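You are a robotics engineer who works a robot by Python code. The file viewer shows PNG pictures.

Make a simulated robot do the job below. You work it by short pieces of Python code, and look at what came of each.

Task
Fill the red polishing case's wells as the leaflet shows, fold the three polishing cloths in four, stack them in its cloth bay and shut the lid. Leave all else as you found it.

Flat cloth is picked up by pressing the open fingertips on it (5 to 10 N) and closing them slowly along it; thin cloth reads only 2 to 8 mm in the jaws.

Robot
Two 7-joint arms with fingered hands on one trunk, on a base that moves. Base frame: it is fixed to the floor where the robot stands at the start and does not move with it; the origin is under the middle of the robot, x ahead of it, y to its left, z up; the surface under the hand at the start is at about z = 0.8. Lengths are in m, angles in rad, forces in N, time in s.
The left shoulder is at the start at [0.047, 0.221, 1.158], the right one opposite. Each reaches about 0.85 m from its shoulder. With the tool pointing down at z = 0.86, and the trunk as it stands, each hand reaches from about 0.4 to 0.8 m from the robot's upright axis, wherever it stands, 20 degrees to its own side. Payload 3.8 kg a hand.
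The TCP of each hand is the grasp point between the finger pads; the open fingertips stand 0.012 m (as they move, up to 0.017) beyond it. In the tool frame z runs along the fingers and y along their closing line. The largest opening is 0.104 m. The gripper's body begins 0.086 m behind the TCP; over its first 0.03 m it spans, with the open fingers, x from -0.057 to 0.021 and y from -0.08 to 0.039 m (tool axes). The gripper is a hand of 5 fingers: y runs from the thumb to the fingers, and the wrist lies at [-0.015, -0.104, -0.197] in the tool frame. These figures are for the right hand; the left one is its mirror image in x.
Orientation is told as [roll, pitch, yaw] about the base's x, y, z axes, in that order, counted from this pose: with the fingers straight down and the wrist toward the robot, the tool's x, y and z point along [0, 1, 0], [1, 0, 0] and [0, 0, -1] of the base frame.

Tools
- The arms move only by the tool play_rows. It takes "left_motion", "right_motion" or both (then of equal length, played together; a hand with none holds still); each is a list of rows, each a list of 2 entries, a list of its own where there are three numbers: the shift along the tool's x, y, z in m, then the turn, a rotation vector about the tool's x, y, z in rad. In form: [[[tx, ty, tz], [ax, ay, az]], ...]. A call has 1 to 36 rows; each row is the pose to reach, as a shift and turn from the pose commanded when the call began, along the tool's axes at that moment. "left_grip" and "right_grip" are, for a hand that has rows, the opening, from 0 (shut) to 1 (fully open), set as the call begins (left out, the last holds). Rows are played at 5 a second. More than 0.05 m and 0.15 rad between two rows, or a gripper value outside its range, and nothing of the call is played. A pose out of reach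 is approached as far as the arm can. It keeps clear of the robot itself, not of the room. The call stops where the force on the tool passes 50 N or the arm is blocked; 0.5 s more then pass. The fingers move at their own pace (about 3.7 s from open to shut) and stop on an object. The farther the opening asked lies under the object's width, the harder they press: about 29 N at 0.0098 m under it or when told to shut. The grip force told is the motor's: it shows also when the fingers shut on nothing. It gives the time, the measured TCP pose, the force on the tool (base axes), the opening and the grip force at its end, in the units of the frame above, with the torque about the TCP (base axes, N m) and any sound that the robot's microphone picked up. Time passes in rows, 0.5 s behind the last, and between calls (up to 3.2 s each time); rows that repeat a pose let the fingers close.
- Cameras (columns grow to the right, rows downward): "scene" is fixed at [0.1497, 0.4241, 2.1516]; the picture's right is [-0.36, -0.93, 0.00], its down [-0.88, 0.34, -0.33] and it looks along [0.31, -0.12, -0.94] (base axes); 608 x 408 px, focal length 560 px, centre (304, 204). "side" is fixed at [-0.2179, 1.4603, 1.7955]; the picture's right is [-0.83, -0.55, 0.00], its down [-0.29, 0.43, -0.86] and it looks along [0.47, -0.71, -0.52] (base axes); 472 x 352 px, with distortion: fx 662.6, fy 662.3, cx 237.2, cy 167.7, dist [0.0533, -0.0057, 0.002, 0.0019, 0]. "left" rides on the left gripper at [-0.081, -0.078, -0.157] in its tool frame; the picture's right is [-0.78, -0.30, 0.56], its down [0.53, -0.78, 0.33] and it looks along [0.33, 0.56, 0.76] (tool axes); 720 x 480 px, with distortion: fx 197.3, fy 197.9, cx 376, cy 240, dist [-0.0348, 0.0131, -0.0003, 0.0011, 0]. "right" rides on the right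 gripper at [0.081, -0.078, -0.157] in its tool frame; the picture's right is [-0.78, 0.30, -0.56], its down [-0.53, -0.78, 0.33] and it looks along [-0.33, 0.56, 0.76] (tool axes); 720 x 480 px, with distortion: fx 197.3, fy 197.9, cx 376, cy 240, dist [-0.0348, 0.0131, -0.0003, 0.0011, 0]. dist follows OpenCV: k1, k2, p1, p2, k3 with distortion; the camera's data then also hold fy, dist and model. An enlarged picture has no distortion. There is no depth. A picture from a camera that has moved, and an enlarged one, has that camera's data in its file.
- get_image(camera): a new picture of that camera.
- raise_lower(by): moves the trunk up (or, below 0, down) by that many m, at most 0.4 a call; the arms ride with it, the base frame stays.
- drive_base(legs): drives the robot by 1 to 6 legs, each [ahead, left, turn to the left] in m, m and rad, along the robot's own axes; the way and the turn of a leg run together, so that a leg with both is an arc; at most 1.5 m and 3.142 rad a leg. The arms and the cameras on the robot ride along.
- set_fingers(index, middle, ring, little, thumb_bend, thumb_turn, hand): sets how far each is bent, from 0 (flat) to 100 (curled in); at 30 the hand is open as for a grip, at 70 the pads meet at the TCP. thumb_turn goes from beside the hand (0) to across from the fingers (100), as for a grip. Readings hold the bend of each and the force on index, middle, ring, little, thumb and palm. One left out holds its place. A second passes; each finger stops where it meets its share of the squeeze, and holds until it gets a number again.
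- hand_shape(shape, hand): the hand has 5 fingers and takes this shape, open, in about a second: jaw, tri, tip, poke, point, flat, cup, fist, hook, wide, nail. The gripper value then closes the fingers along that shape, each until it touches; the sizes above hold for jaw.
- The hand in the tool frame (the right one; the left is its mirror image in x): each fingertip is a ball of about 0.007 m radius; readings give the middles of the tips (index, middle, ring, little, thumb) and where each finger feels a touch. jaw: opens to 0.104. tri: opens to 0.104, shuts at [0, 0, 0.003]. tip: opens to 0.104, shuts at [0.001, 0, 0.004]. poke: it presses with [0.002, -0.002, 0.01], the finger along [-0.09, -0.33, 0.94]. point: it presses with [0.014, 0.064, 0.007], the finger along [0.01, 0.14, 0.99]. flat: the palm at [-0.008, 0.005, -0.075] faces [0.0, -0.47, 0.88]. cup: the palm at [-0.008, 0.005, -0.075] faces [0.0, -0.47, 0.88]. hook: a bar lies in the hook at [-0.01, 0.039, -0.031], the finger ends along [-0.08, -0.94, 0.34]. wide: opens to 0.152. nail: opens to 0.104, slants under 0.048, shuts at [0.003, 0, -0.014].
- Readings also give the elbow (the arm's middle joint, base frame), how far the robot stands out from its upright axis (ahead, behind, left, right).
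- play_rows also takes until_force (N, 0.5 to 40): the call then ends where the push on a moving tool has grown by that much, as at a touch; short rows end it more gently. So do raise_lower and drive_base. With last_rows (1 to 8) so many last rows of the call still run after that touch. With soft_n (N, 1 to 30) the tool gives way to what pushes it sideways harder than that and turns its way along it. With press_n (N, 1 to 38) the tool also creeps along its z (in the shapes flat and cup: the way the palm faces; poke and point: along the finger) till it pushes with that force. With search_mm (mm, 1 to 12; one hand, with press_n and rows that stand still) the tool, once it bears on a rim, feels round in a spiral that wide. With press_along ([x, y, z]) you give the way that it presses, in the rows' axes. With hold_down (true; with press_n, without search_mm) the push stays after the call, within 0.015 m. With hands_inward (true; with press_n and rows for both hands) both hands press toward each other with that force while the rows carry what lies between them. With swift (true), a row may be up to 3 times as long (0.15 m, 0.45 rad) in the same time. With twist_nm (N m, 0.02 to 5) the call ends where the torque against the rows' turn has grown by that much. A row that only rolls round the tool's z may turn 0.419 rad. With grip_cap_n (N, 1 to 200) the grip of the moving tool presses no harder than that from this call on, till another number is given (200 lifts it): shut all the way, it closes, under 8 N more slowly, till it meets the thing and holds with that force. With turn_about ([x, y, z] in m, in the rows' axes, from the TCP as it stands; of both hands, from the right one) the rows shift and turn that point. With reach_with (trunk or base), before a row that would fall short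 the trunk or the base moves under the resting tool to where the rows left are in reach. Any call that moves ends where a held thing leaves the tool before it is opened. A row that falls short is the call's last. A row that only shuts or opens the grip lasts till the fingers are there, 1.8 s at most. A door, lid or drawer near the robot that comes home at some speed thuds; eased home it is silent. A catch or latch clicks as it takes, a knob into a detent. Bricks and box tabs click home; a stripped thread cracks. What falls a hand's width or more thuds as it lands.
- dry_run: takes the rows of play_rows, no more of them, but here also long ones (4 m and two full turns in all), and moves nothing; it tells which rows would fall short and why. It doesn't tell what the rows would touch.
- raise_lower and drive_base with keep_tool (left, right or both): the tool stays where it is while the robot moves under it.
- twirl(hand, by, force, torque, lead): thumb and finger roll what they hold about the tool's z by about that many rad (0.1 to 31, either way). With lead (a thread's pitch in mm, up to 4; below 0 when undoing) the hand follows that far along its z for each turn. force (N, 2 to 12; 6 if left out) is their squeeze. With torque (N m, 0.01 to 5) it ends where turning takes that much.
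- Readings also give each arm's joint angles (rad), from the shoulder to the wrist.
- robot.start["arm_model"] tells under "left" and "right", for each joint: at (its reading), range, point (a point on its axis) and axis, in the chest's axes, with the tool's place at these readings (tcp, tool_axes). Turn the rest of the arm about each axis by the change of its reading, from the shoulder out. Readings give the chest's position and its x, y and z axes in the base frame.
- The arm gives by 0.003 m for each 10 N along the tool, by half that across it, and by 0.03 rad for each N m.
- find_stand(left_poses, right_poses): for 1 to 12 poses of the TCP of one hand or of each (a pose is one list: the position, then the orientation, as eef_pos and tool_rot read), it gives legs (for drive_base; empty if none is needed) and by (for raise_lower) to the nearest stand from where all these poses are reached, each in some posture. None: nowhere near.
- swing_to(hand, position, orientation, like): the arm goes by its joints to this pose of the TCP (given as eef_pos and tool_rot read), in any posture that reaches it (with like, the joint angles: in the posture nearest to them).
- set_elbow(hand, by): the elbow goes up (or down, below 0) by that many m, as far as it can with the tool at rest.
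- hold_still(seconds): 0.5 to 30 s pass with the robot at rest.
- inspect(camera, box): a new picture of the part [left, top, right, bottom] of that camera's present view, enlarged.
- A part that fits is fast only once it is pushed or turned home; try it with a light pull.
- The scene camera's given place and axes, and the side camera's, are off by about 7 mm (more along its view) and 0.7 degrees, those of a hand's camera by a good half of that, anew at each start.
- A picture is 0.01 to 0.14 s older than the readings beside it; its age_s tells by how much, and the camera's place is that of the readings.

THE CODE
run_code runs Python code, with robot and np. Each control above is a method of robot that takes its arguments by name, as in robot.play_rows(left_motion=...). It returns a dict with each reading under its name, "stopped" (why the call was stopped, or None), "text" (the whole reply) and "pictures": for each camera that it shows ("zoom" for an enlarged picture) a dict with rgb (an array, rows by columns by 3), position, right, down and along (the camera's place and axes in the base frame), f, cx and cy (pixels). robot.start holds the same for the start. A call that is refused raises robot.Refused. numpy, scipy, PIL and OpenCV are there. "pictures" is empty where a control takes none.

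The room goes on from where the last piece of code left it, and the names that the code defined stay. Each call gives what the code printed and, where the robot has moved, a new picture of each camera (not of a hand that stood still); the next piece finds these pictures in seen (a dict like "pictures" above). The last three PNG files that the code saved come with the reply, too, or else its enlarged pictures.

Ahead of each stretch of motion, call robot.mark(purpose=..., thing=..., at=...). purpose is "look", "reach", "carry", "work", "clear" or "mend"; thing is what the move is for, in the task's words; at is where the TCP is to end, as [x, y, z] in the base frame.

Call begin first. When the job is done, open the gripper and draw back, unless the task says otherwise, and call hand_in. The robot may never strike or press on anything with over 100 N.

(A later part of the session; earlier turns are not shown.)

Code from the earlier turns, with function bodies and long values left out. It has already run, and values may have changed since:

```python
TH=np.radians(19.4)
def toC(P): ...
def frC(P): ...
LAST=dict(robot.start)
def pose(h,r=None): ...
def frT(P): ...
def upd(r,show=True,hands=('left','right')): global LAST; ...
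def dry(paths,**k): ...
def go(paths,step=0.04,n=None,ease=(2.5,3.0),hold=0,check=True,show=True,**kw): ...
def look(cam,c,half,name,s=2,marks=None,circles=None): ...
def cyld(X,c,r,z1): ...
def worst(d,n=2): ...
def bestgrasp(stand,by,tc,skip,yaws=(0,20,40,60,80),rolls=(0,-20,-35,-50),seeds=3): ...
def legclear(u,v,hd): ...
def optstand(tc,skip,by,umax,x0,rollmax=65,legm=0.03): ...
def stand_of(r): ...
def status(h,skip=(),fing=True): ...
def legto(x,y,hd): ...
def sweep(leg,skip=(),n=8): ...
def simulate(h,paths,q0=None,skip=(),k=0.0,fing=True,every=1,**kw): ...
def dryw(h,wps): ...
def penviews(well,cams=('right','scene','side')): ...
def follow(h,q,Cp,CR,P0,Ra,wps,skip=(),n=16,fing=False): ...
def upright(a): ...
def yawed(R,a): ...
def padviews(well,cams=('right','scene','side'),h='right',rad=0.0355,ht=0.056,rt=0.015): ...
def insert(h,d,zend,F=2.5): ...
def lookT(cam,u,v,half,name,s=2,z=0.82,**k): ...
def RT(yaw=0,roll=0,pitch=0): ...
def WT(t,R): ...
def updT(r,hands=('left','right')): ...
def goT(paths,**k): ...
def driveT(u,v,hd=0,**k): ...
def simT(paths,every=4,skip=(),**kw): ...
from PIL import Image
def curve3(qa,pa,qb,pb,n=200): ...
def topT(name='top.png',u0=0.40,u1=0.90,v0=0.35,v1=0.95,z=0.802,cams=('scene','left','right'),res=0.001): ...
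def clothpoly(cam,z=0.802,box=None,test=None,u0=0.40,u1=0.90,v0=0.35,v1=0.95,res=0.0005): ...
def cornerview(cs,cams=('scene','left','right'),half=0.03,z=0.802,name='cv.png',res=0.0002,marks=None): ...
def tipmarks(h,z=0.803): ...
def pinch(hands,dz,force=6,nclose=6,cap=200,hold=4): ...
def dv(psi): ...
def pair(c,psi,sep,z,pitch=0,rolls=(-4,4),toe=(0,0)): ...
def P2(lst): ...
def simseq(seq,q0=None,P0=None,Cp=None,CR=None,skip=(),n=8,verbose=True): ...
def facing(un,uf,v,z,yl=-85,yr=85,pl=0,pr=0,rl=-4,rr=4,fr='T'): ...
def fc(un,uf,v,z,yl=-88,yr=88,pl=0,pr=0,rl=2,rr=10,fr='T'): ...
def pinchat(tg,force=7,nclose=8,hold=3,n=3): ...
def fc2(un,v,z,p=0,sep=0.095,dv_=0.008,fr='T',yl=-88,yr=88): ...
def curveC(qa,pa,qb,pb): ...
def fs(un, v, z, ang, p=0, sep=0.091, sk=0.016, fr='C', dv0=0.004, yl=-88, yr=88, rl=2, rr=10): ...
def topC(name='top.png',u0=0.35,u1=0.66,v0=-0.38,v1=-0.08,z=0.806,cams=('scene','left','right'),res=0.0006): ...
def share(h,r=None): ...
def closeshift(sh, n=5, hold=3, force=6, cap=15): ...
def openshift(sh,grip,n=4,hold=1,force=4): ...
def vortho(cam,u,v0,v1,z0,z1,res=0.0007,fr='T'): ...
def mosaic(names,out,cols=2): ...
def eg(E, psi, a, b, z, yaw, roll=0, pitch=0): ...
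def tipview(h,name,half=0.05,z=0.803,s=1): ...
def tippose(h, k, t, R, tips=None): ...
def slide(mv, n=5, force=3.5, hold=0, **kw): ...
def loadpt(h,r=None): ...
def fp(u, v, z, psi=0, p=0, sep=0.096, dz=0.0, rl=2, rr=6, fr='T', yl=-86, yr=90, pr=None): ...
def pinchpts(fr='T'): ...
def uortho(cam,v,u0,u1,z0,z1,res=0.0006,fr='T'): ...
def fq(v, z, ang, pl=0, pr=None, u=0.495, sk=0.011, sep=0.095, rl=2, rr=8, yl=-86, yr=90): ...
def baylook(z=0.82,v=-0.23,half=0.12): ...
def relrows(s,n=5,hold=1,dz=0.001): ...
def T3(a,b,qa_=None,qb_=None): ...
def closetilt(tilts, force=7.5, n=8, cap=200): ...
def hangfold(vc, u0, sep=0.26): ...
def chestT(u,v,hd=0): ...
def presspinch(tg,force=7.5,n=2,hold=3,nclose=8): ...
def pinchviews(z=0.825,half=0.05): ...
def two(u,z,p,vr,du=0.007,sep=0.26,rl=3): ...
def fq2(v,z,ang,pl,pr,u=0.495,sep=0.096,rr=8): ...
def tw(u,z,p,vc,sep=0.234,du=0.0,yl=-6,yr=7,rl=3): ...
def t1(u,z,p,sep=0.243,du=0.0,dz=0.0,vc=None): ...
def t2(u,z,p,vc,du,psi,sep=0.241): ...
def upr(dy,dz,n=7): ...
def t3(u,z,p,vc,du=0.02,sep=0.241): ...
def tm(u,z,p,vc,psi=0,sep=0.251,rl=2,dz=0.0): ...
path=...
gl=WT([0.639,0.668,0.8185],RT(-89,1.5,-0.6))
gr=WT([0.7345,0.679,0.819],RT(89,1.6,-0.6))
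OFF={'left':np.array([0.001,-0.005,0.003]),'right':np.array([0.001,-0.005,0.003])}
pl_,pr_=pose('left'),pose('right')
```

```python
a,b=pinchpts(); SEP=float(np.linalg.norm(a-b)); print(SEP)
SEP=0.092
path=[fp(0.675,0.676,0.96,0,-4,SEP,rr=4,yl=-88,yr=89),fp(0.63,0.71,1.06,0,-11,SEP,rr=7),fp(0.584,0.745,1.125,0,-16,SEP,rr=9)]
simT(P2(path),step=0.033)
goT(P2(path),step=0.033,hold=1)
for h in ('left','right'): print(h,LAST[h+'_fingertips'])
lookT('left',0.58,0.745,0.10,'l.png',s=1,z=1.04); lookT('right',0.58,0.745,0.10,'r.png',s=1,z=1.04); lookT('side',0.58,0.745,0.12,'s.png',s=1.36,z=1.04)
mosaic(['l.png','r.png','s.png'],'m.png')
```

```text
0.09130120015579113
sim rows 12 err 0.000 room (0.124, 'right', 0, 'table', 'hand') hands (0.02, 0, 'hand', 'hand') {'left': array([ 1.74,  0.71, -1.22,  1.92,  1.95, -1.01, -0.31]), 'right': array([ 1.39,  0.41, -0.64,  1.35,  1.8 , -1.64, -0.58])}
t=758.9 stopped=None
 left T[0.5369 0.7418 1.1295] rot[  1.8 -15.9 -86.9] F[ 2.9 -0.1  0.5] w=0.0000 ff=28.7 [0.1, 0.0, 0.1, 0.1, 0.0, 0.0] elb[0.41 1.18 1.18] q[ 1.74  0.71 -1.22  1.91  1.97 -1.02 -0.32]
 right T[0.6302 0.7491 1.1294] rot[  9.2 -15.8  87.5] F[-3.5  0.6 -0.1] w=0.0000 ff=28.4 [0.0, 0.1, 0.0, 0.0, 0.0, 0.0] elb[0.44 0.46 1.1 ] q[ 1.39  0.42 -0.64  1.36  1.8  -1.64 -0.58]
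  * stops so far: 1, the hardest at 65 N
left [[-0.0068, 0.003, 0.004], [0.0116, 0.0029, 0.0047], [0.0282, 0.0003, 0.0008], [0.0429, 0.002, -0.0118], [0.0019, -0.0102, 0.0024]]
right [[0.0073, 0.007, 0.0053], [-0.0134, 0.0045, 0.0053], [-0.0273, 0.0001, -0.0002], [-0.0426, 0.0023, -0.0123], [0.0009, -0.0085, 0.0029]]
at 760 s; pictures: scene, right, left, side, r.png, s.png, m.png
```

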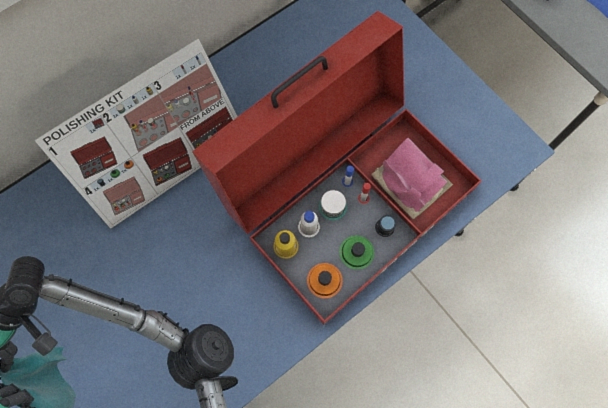

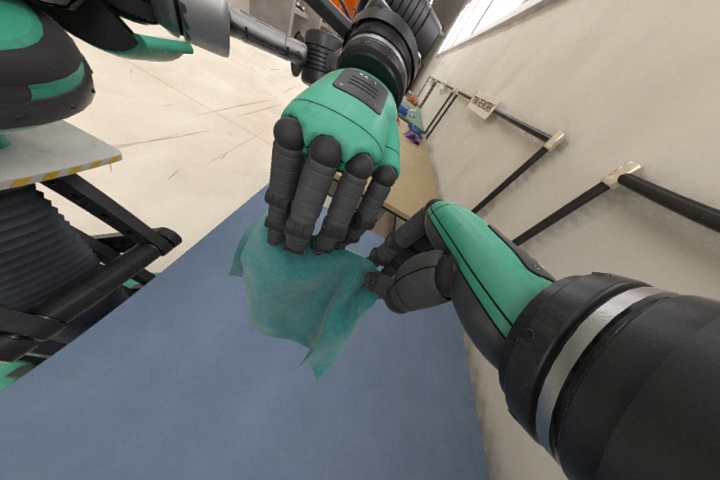

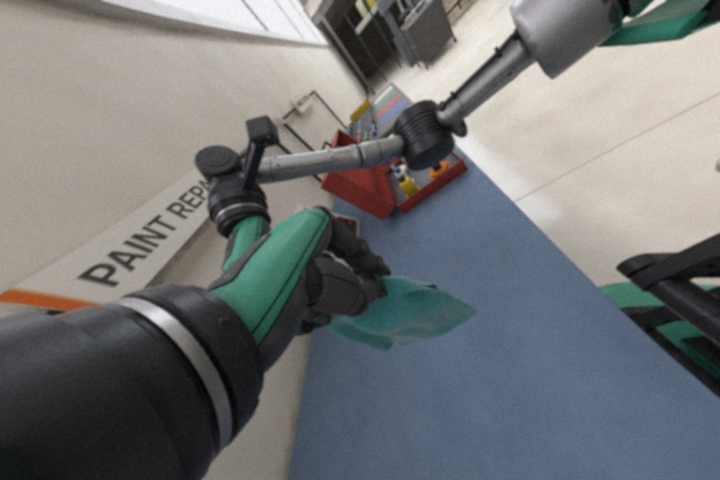

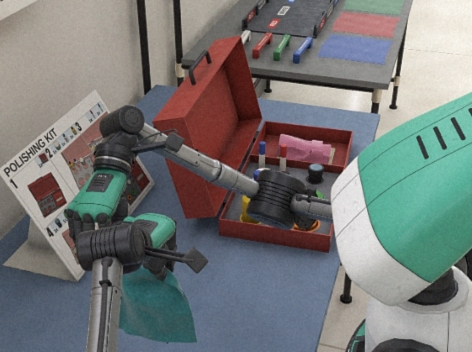

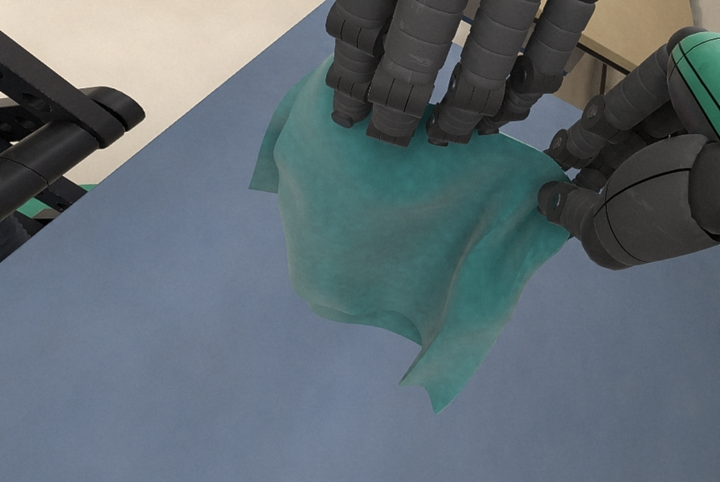

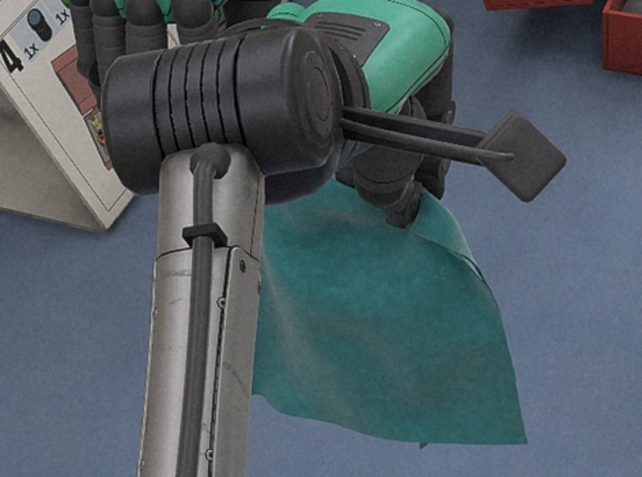

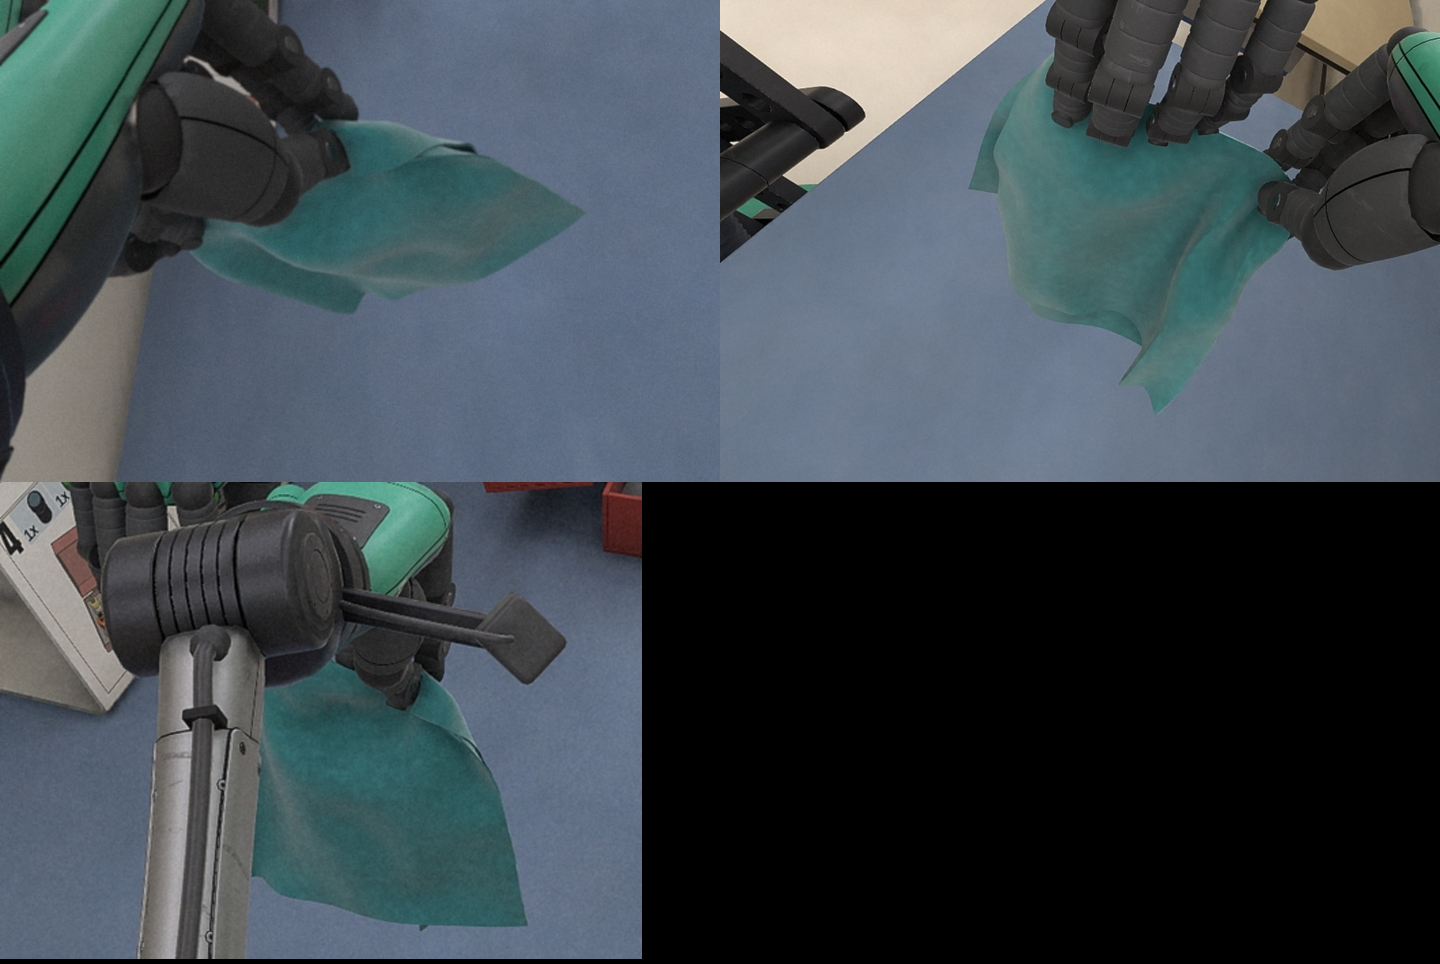

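```python
bC=frC([0.02,-0.16,0]); leg=legto(bC[0],bC[1],TH); print(leg); sweep(leg,n=6)
upd(robot.drive_base(legs=[leg]),False)
a,b=pinchpts('C'); print(a,b, toC([*LAST['robot x, y, heading'][:2],0]))
vv=(a[1]+b[1])/2
ims=[uortho(c,vv,0.36,0.62,0.92,1.17,res=0.0005,fr='C') for c in ('left','right','side')]
Image.fromarray(np.concatenate(ims,1)).save('v.png')
look('left',frC([0.48,vv,1.03]),0.085,'l.png',1); look('right',frC([0.48,vv,1.03]),0.085,'r.png',1); look('side',frC([0.48,vv,1.04]),0.10,'s.png',1.36); look('scene',frC([0.48,vv,1.04]),0.10,'c.png',1.18)
mosaic(['l.png','r.png','s.png','c.png'],'m.png'); Image.open('v.png').save('top2.png')
```

```text
[-0.11704467266217057, -0.9415301973532242, 0.050593874886899926]
0.17 [0.102 0.628] leg 0.854 [('left', array([0.55, 0.56, 1.13]), [('table', 0.315, 'elbow'), ('lid', 0.351, 'fing')]), ('right', array([0.64, 0.56, 1.13]), [('by', 0.188, 'elbow'), ('lid', 0.195, 'fore')])]
0.33 [0.084 0.471] leg 0.703 [('left', array([0.52, 0.41, 1.13]), [('lid', 0.237, 'fing'), ('table', 0.315, 'elbow')]), ('right', array([0.62, 0.41, 1.13]), [('lid', 0.138, 'wrist'), ('by', 0.165, 'elbow')])]
0.50 [0.068 0.314] leg 0.553 [('left', array([0.5 , 0.26, 1.13]), [('lid', 0.173, 'fing'), ('by', 0.25, 'fing')]), ('right', array([0.59, 0.26, 1.13]), [('lid', 0.093, 'fing'), ('loupe', 0.173, 'elbow')])]
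0.67 [0.054 0.156] leg 0.406 [('left', array([0.48, 0.1 , 1.13]), [('lid', 0.188, 'fing'), ('by', 0.231, 'thumb')]), ('right', array([0.57, 0.11, 1.13]), [('lid', 0.091, 'fing'), ('case', 0.186, 'elbow')])]
0.83 [ 0.04  -0.001] leg 0.266 [('left', array([ 0.46, -0.05,  1.13]), [('lid', 0.208, 'fing'), ('penR', 0.24, 'fing')]), ('right', array([ 0.55, -0.04,  1.13]), [('lid', 0.11, 'fing'), ('case', 0.187, 'elbow')])]
1.00 [ 0.028 -0.159] leg 0.145 [('left', array([ 0.44, -0.2 ,  1.13]), [('lid', 0.227, 'fing'), ('penR', 0.247, 'thumb')]), ('right', array([ 0.53, -0.2 ,  1.13]), [('lid', 0.129, 'fing'), ('case', 0.233, 'elbow')])]
[ 0.436  -0.2227  1.1253] [ 0.527  -0.2237  1.1253] [ 0.0225 -0.1789  0.    ]
at 771 s; pictures: scene, right, left, side, c.png, m.png, top2.png
```

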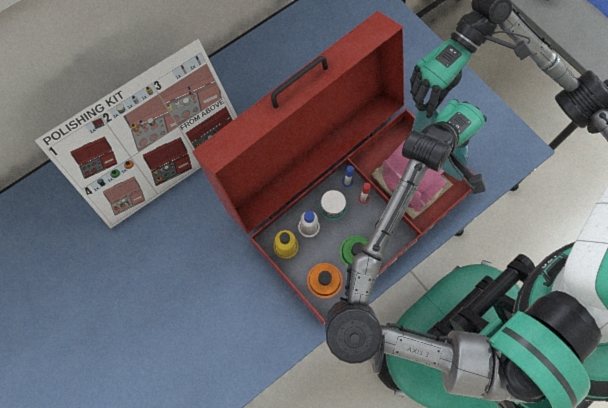

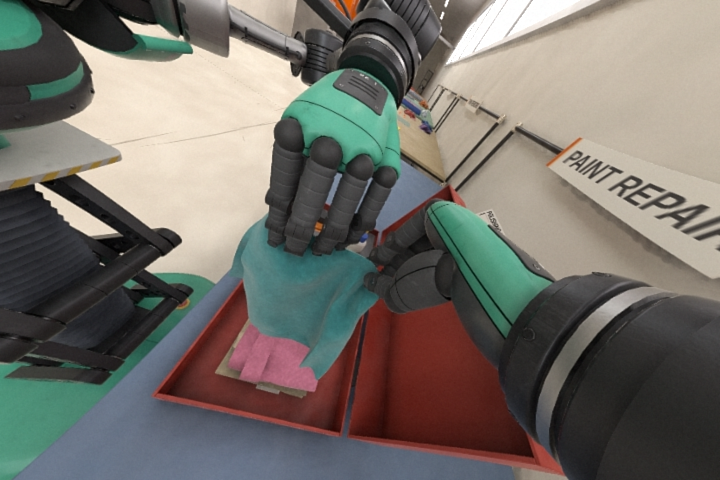

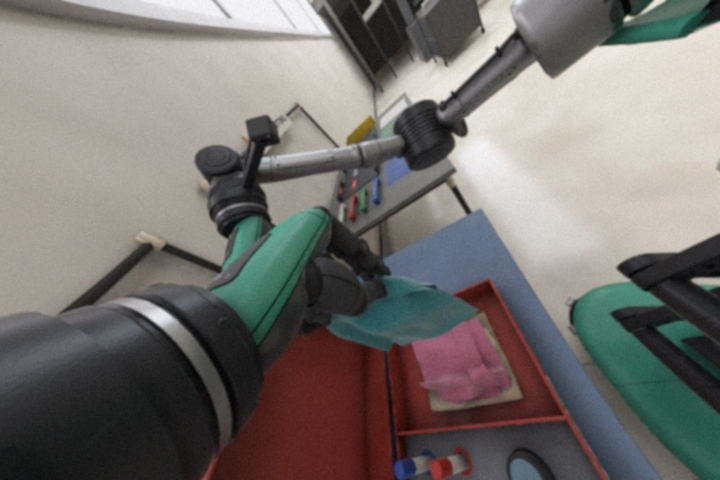

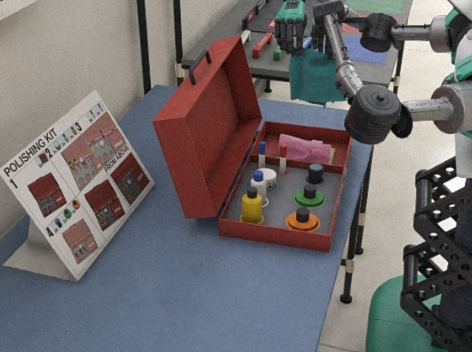

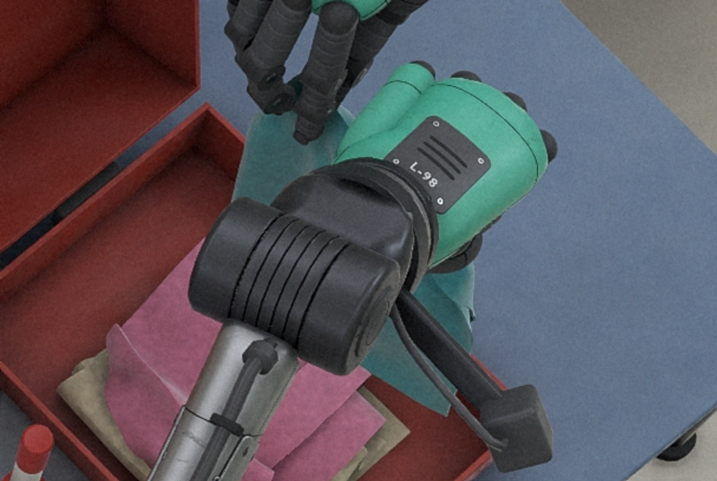

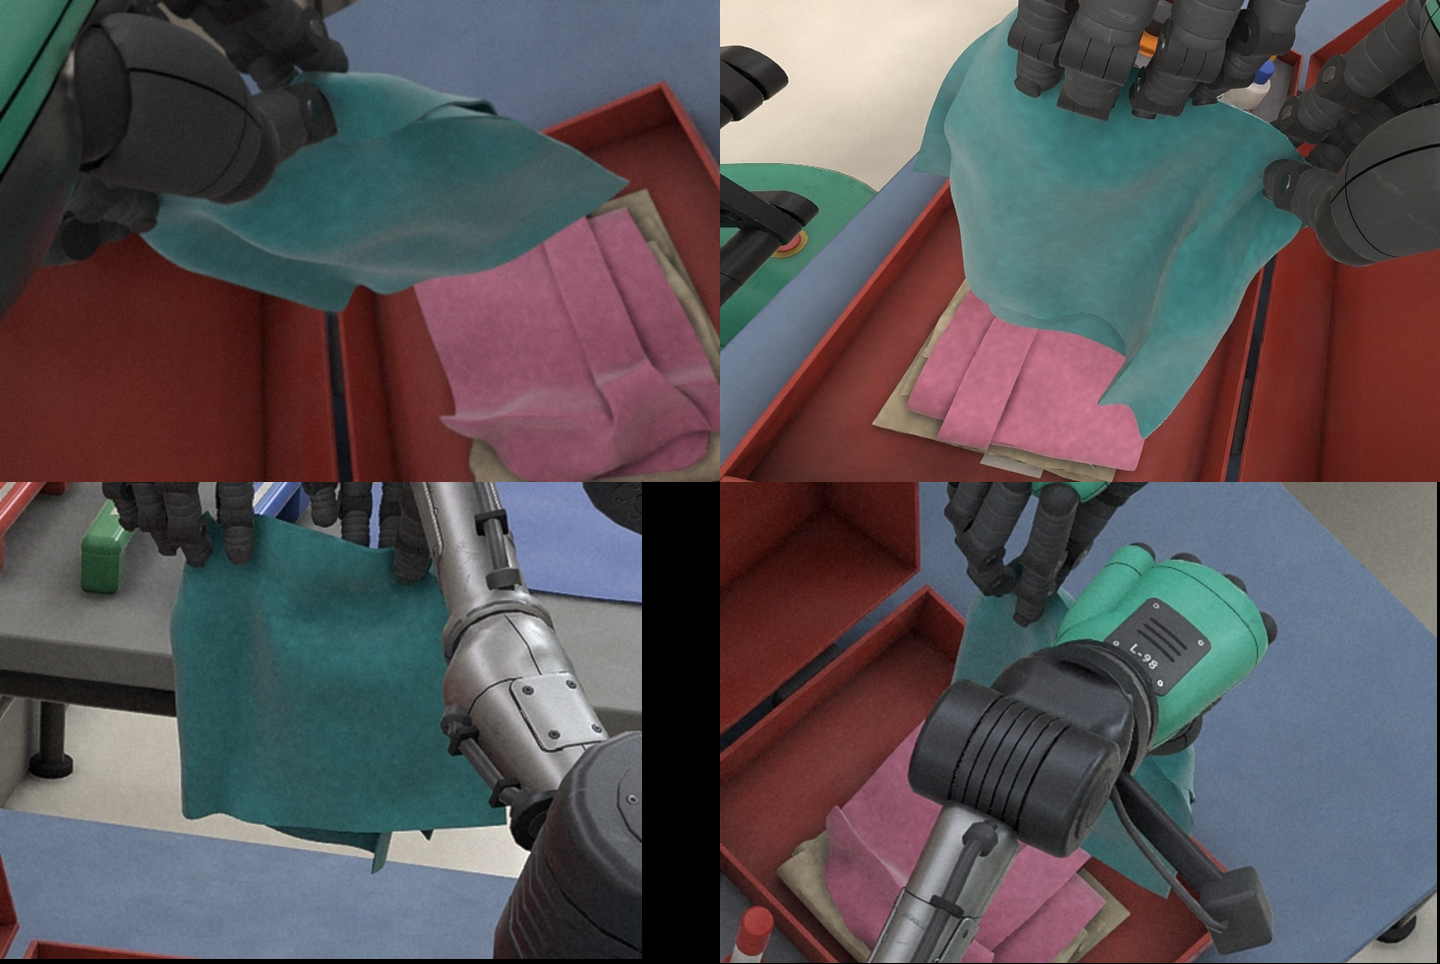

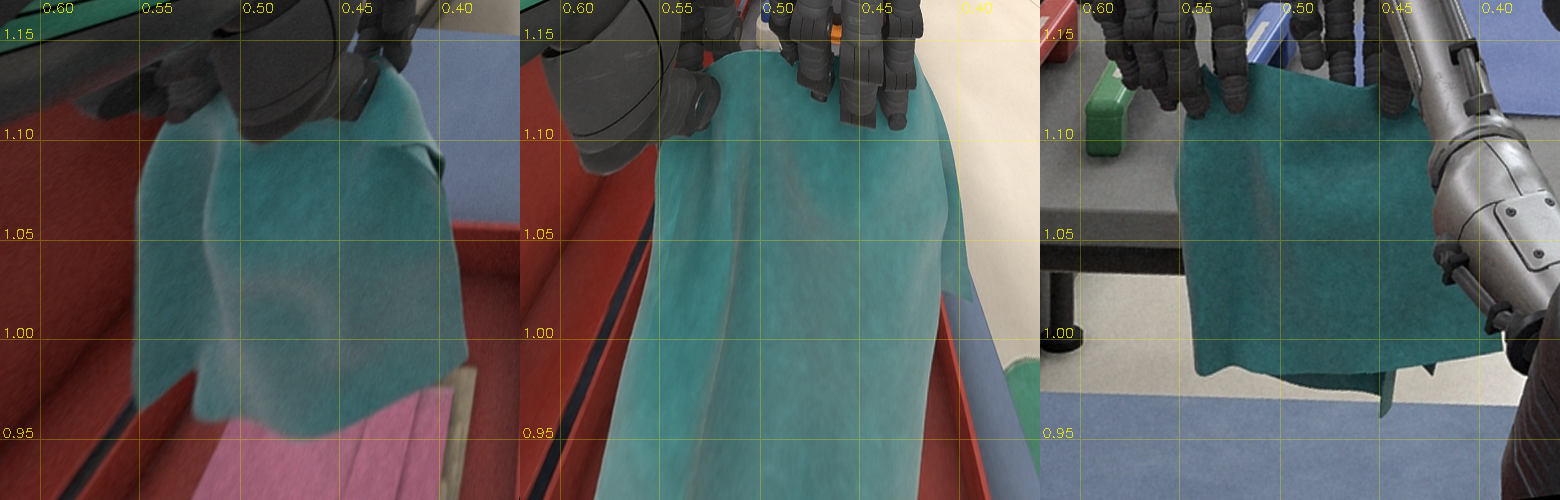

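```python
import inspect as _i
print(OFF)
print(pinchpts('C'))
print({k:(v if not isinstance(v,dict) else '...') for k,v in LAST.items() if k not in('pictures','text')})
```

```text
{'left': array([ 0.001, -0.005,  0.003]), 'right': array([ 0.001, -0.005,  0.003])}
[array([ 0.436 , -0.2227,  1.1253]), array([ 0.527 , -0.2237,  1.1253])]
{'stopped': None, 't': 768.9, 'left_eef_pos': [0.4857, -0.0693, 1.1295], 'left_tool_rot': [0.031, -0.277, -1.184], 'left_wrist_force': [2.7, 0.9, 0.5], 'left_wrist_torque': [0.05, -0.04, -0.02], 'left_gripper_width': 0.0, 'left_finger_force': 29.6, 'left_shape': 'jaw', 'left_bend': [70.0, 71.0, 71.0, 72.0, 69.0, 100.0], 'left_finger forces': [0.0, 0.0, 0.1, 0.0, 0.1, 0.1], 'left_fingertips': [[-0.0068, 0.003, 0.004], [0.0116, 0.0029, 0.0047], [0.0282, 0.0003, 0.0008], [0.0429, 0.002, -0.0118], [0.0019, -0.0102, 0.0024]], 'left_joint angles': [1.737, 0.712, -1.218, 1.909, 1.967, -1.019, -0.321], 'left_elbow': [0.221, 0.2982, 1.1769], 'right_eef_pos': [0.5716, -0.0317, 1.1294], 'right_tool_rot': [0.16, -0.276, 1.86], 'right_wrist_force': [-3.7, -0.5, -0.1], 'right_wrist_torque': [-0.07, -0.08, -0.05], 'right_gripper_width': 0.0, 'right_finger_force': 29.5, 'right_shape': 'jaw', 'right_bend': [65.0, 70.0, 72.0, 72.0, 67.0, 100.0], 'right_finger forces': [0.0, 0.0, 0.1, 0.1, 0.0, 0.0], 'right_fingertips': [[0.0075, 0.0074, 0.0061], [-0.0134, 0.0045, 0.0053], [-0.0273, 0.0001, -0.0002], [-0.0426, 0.0023, -0.0123], [0.0009, -0.0085, 0.0029]], 'right_joint angles': [1.389, 0.415, -0.637, 1.361, 1.801, -1.641, -0.576], 'right_elbow': [0.481, -0.367, 1.0962], 'trunk travel left (down, up)': [-0.235, 0.221], 'robot x, y, heading': [0.0807, -0.1613, 0.332], 'stands out': [0.6, 0.38, 0.46, 0.4], 'chest position': [0.085, -0.1612, 1.1626], 'chest axes':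 [[0.9375, 0.323, -0.1296], [-0.3258, 0.9454, -0.0004], [0.1224, 0.0426, 0.9916]], 'arm_model': '...', "left joints allow a turn about the tool's z of": [2.618, -3.665], 'left_mean force': [0.01, -0.06, 8.01], 'left_touch': [None, None, None, None, [-0.0025, -0.0142, 0.013]], 'right_mean force': [-1.11, -0.23, 8.13], 'stopped in row 9 (left hand)': "the force on the tool changed by as much as was asked; the commanded pose now lies on the row's line, as far along as the tool got", "right joints allow a turn about the tool's z of": [3.491, -0.873], 'the left hand was carried 0.012 m aside': '', 'right_touch': [[0.0082, 0.0125, 0.0049], [-0.0066, 0.0115, 0.0047], None, None, [0.0009, -0.0185, 0.0041]], 'stopped in row 9 (right hand)': "the force on the tool changed by as much as was asked; the commanded pose now lies on the row's line, as far along as the tool got", 'stopped in row 11 (right hand)': "the force on the tool changed by as much as was asked; the commanded pose now lies on the row's line, as far along as the tool got", 'stopped in row 10 (right hand)': "the force on the tool changed by as much as was asked; the commanded pose now lies on the row's line, as far along as the tool got", 'stopped in row 10 (left hand)': "the force on the tool changed by as much as was asked; the commanded pose now lies on the row's line, as far along as the tool got", 'stopped in row 5 (right hand)': 'the held thing left the tool; the commanded pose is now the measured one', 'stops so far': '1, the hardest at 65 N', 'stopped in row 3 (right hand)': 'the force on the tool passed its limit at 65 N (the readings are from after the stop); the commanded pose is now the measured one'}
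at 771 s; pictures: none, as the robot has not moved
```

```python
baylook(0.95,-0.22,0.18)
topC('top.png',z=0.84)
a=uortho('side',-0.223,0.33,0.68,0.80,1.16,fr='C')
Image.fromarray(a).save('u.png')
```

```text
at 777 s; pictures: m.png, top.png, u.png
```

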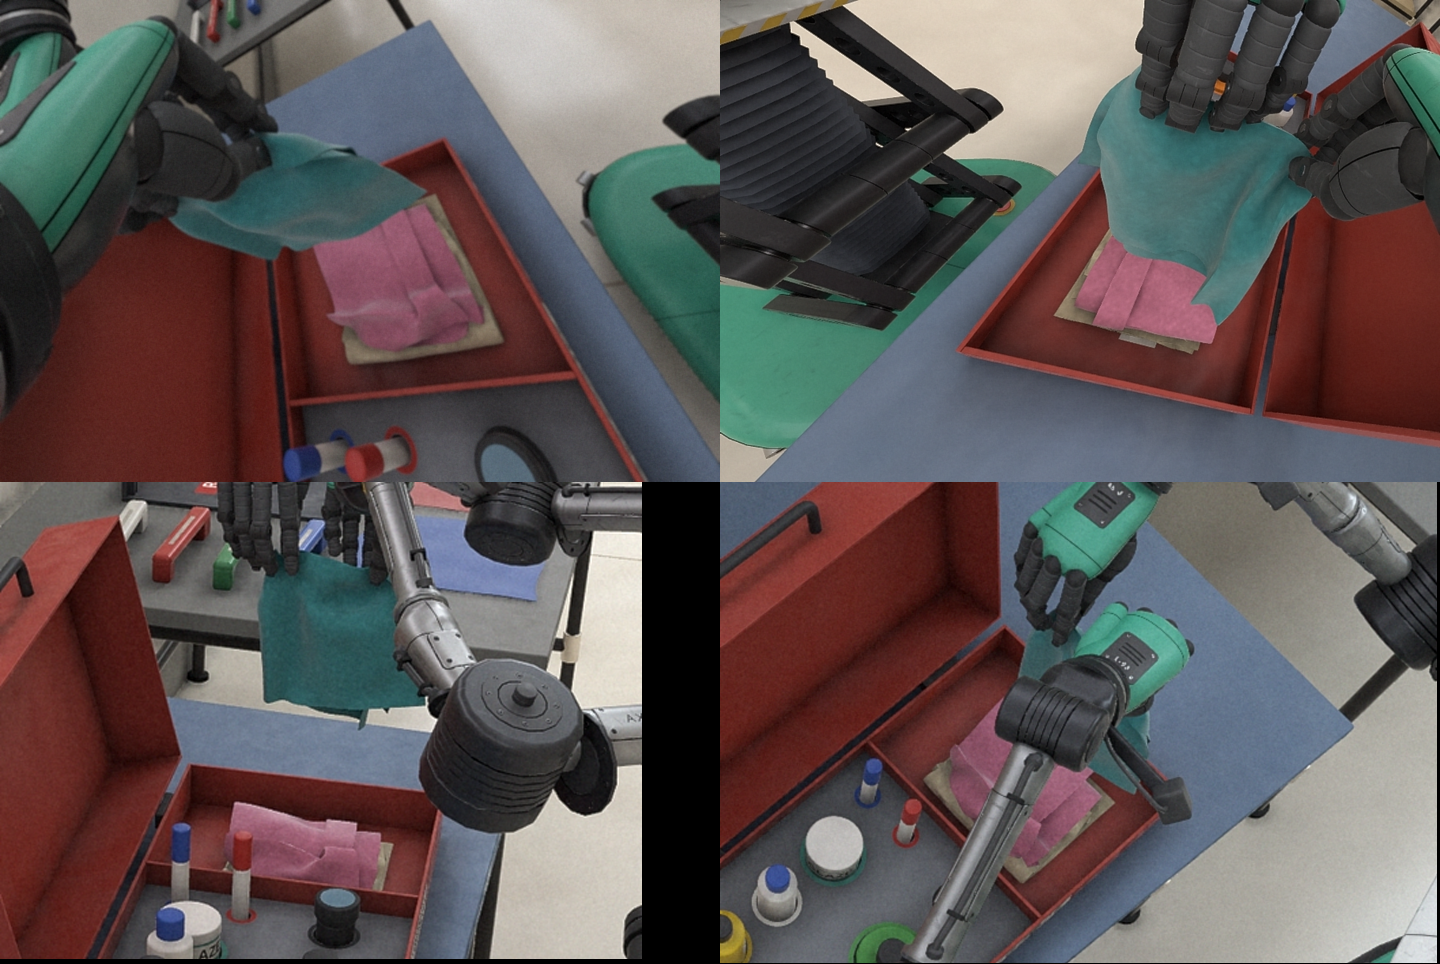

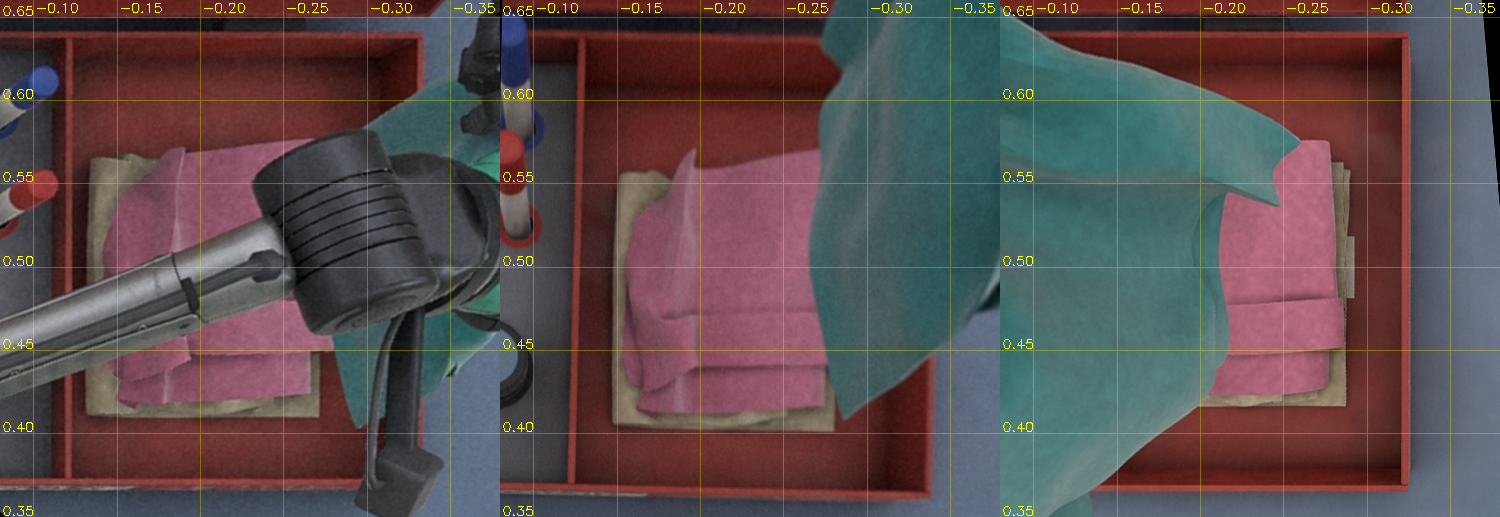

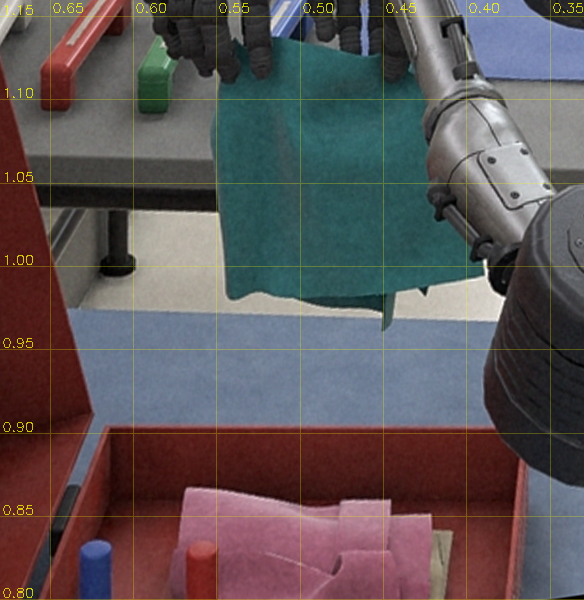

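```python
U=0.505; S=0.089
A1=[fq2(-0.175,1.075,90,-12,-14,u=0.497,sep=S),fq2(-0.143,1.02,90,-8,-11,u=U,sep=S),fq2(-0.143,0.99,90,-6,-9,u=U,sep=S)]
A2=[fq2(-0.185,0.95,90,-6,-4,u=U,sep=S),fq2(-0.235,0.905,90,-8,2,u=U,sep=S),fq2(-0.278,0.868,90,-10,7,u=U,sep=S)]
simseq([('a%d'%i,a) for i,a in enumerate(A1+A2)])
print(dry(P2(A1+A2),step=0.02))
```

```text
a0       err 0.000 (0.111, 'right', 'lid', 'hand') (0.03, 'fing', 'thumb') [ 1.66  0.83 -1.25  1.94  1.95 -1.05 -0.44] [ 1.36  0.32 -0.73  1.3   1.71 -1.55 -0.63]
a1       err 0.000 (0.089, 'right', 'lid', 'hand') (0.027, 'fing', 'thumb') [ 1.59  0.89 -1.31  1.95  1.91 -1.04 -0.52] [ 1.32  0.24 -0.81  1.23  1.63 -1.49 -0.69]
a2       err 0.000 (0.08, 'right', 'lid', 'wrist') (0.025, 'fing', 'thumb') [ 1.56  0.88 -1.35  1.95  1.85 -1.02 -0.52] [ 1.29  0.24 -0.84  1.22  1.6  -1.47 -0.72]
a3       err 0.000 (0.07, 'right', 'lid', 'wrist') (0.024, 'fing', 'thumb') [ 1.52  0.77 -1.42  1.92  1.73 -0.93 -0.46] [ 1.25  0.32 -0.87  1.25  1.58 -1.51 -0.77]
a4       err 0.000 (0.06, 'right', 'lid', 'wrist') (0.023, 'fing', 'thumb') [ 1.45  0.63 -1.49  1.84  1.62 -0.81 -0.41] [ 1.2   0.4  -0.91  1.26  1.54 -1.53 -0.85]
a5       err 0.000 (0.052, 'right', 'lid', 'hand') (0.023, 'fing', 'thumb') [ 1.39  0.51 -1.53  1.74  1.54 -0.72 -0.4 ] [ 1.17  0.45 -0.94  1.24  1.5  -1.54 -0.92]
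every row is in reach (21 rows)
at 781 s; pictures: scene, side
```

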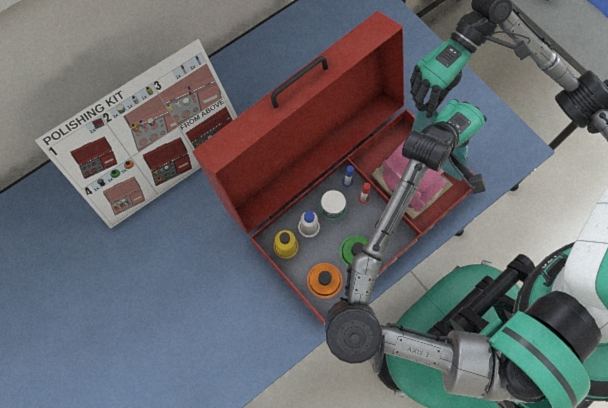

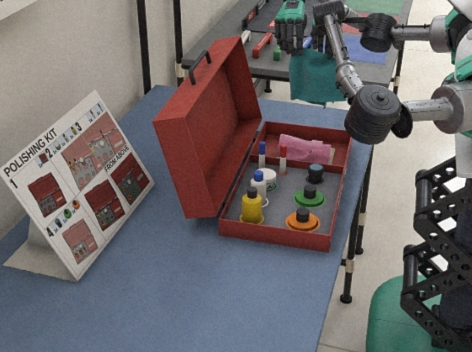

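```python
A1=[fq2(-0.175,1.075,90,-12,-14,u=0.497,sep=S),fq2(-0.146,1.025,90,-8,-11,u=U,sep=S),fq2(-0.143,0.995,90,-6,-9,u=U,sep=S)]
robot.mark(purpose='carry',thing='teal polishing cloth (folded in four) onto the stack in the cloth bay',at=A1[-1][1][0].tolist())
r=go(P2(A1),step=0.018,hold=1)
print(pinchpts('C'))
baylook(0.87,-0.19,0.15)
a=uortho('side',-0.143,0.33,0.68,0.78,1.05,fr='C'); b=vortho('right',0.57,-0.36,-0.05,0.78,1.05,fr='C')
Image.fromarray(np.concatenate([a,b[:a.shape[0]]],1)).save('u.png')
```

```text
t=783.6 stopped=None
 left C[ 0.4601 -0.1481  0.9985] rot[  2.1  -6.1 -86.1] F[0.2, 0.2, 0.6] w=0.0000 ff=29.5 elbC[0.275 0.247 1.135] q[ 1.56  0.88 -1.33  1.95  1.85 -1.03 -0.51]
 right C[ 0.5506 -0.1391  0.9985] rot[ 8.1 -9.  88.5] F[-1.1, 0.1, 0.1] w=0.0000 ff=29.2 elbC[ 0.337 -0.451  1.059] q[ 1.29  0.24 -0.82  1.23  1.59 -1.49 -0.7 ]
  * left joints allow a turn about the tool's z of: [2.618, -3.142]
  * right joints allow a turn about the tool's z of: [3.142, -0.698]
  * stops so far: 1, the hardest at 65 N
[array([ 0.4609, -0.1434,  0.995 ]), array([ 0.549 , -0.1435,  0.9949])]
Traceback (most recent call last):
  File "code309", line 7, in <module>
    Image.fromarray(np.concatenate([a,b[:a.shape[0]]],1)).save('u.png')
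                    ~~~~~~~~~~~~~~^^^^^^^^^^^^^^^^^^^^^^
ValueError: all the input array dimensions except for the concatenation axis must match exactly, but along dimension 0, the array at index 0 has size 451 and the array at index 1 has size 386
at 787 s; pictures: scene, right, left, side, s.png, c.png, m.png
```

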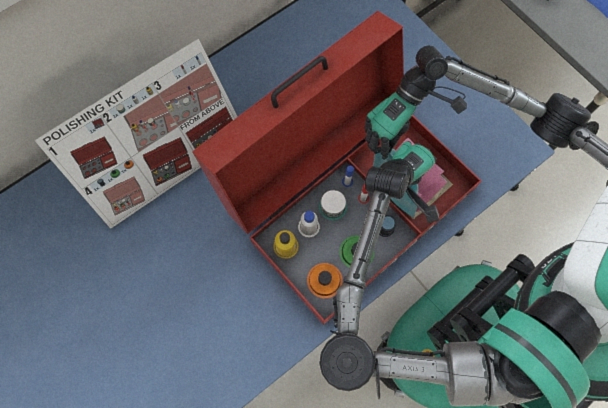

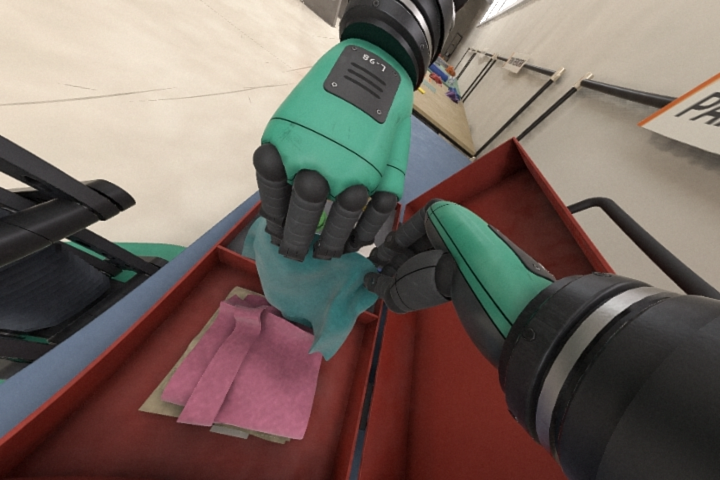

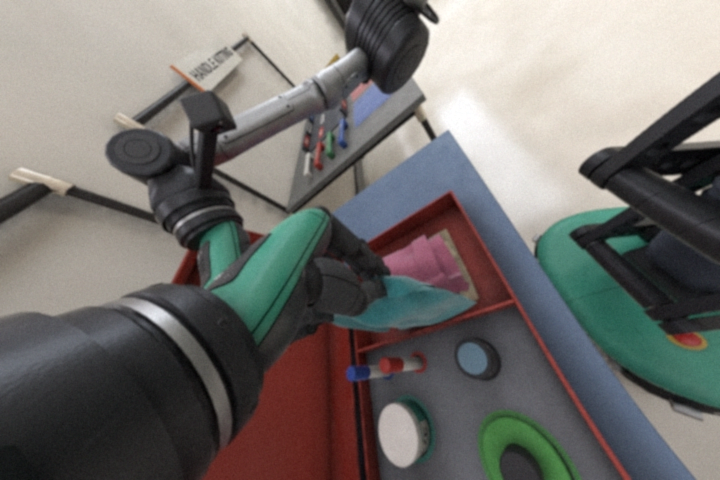

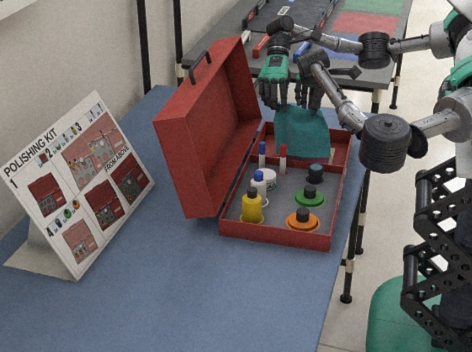

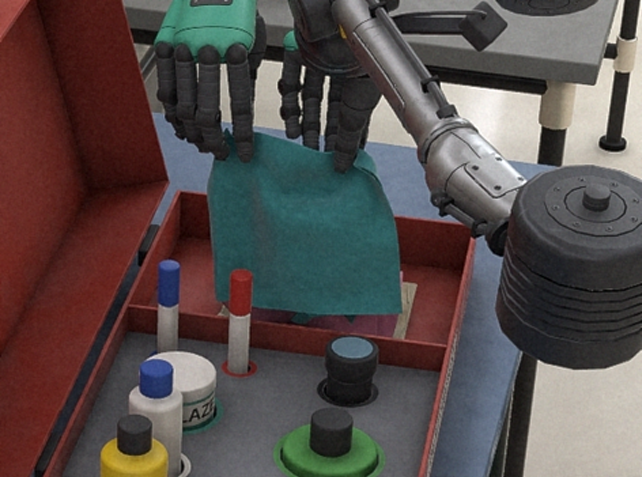

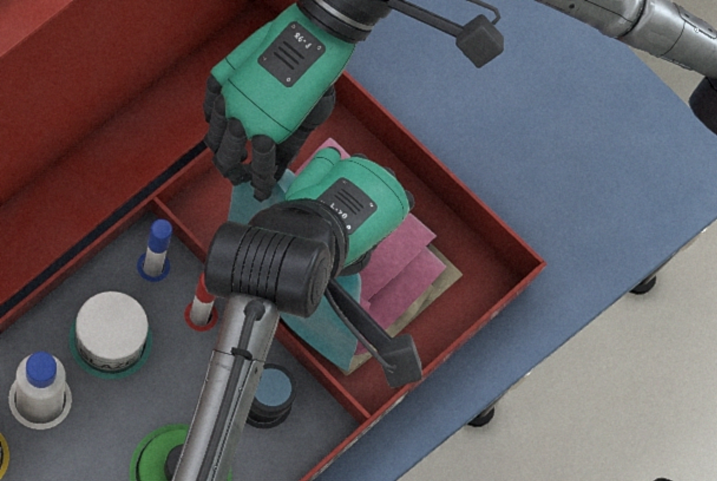

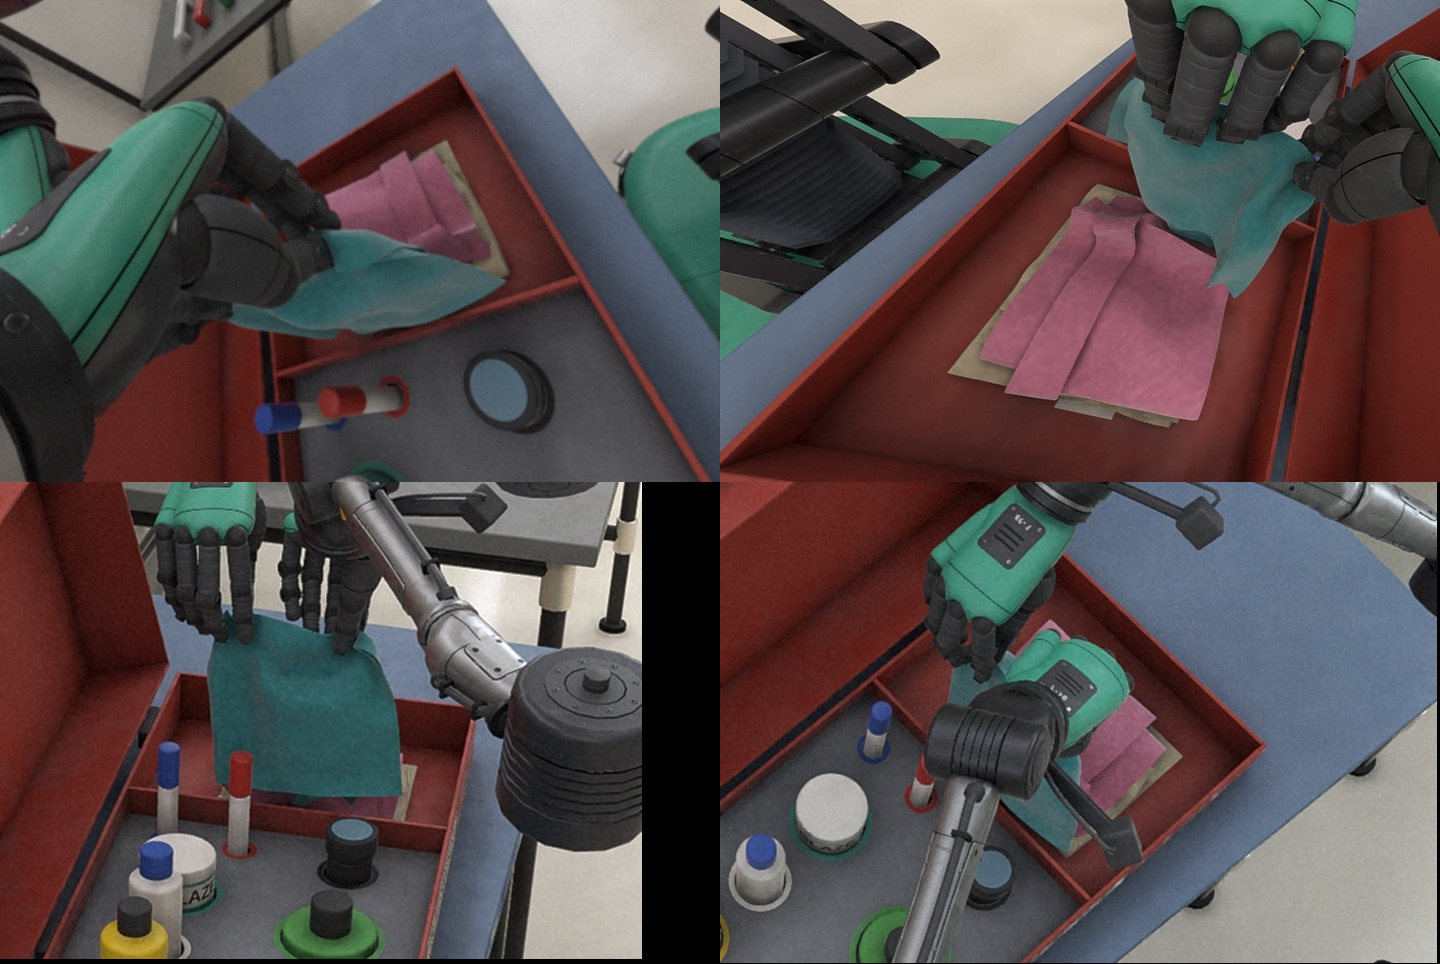

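```python
zl=look('left',frC([0.49,-0.14,0.86]),0.10,'l.png',1)
zr=look('right',frC([0.49,-0.15,0.86]),0.10,'r.png',1)
zs=look('side',frC([0.49,-0.14,0.87]),0.11,'s.png',1.36)
zc=look('scene',frC([0.49,-0.14,0.86]),0.11,'c.png',1.18)
mosaic(['l.png','r.png','s.png','c.png'],'m.png')
```

```text
at 791 s; pictures: s.png, c.png, m.png
```

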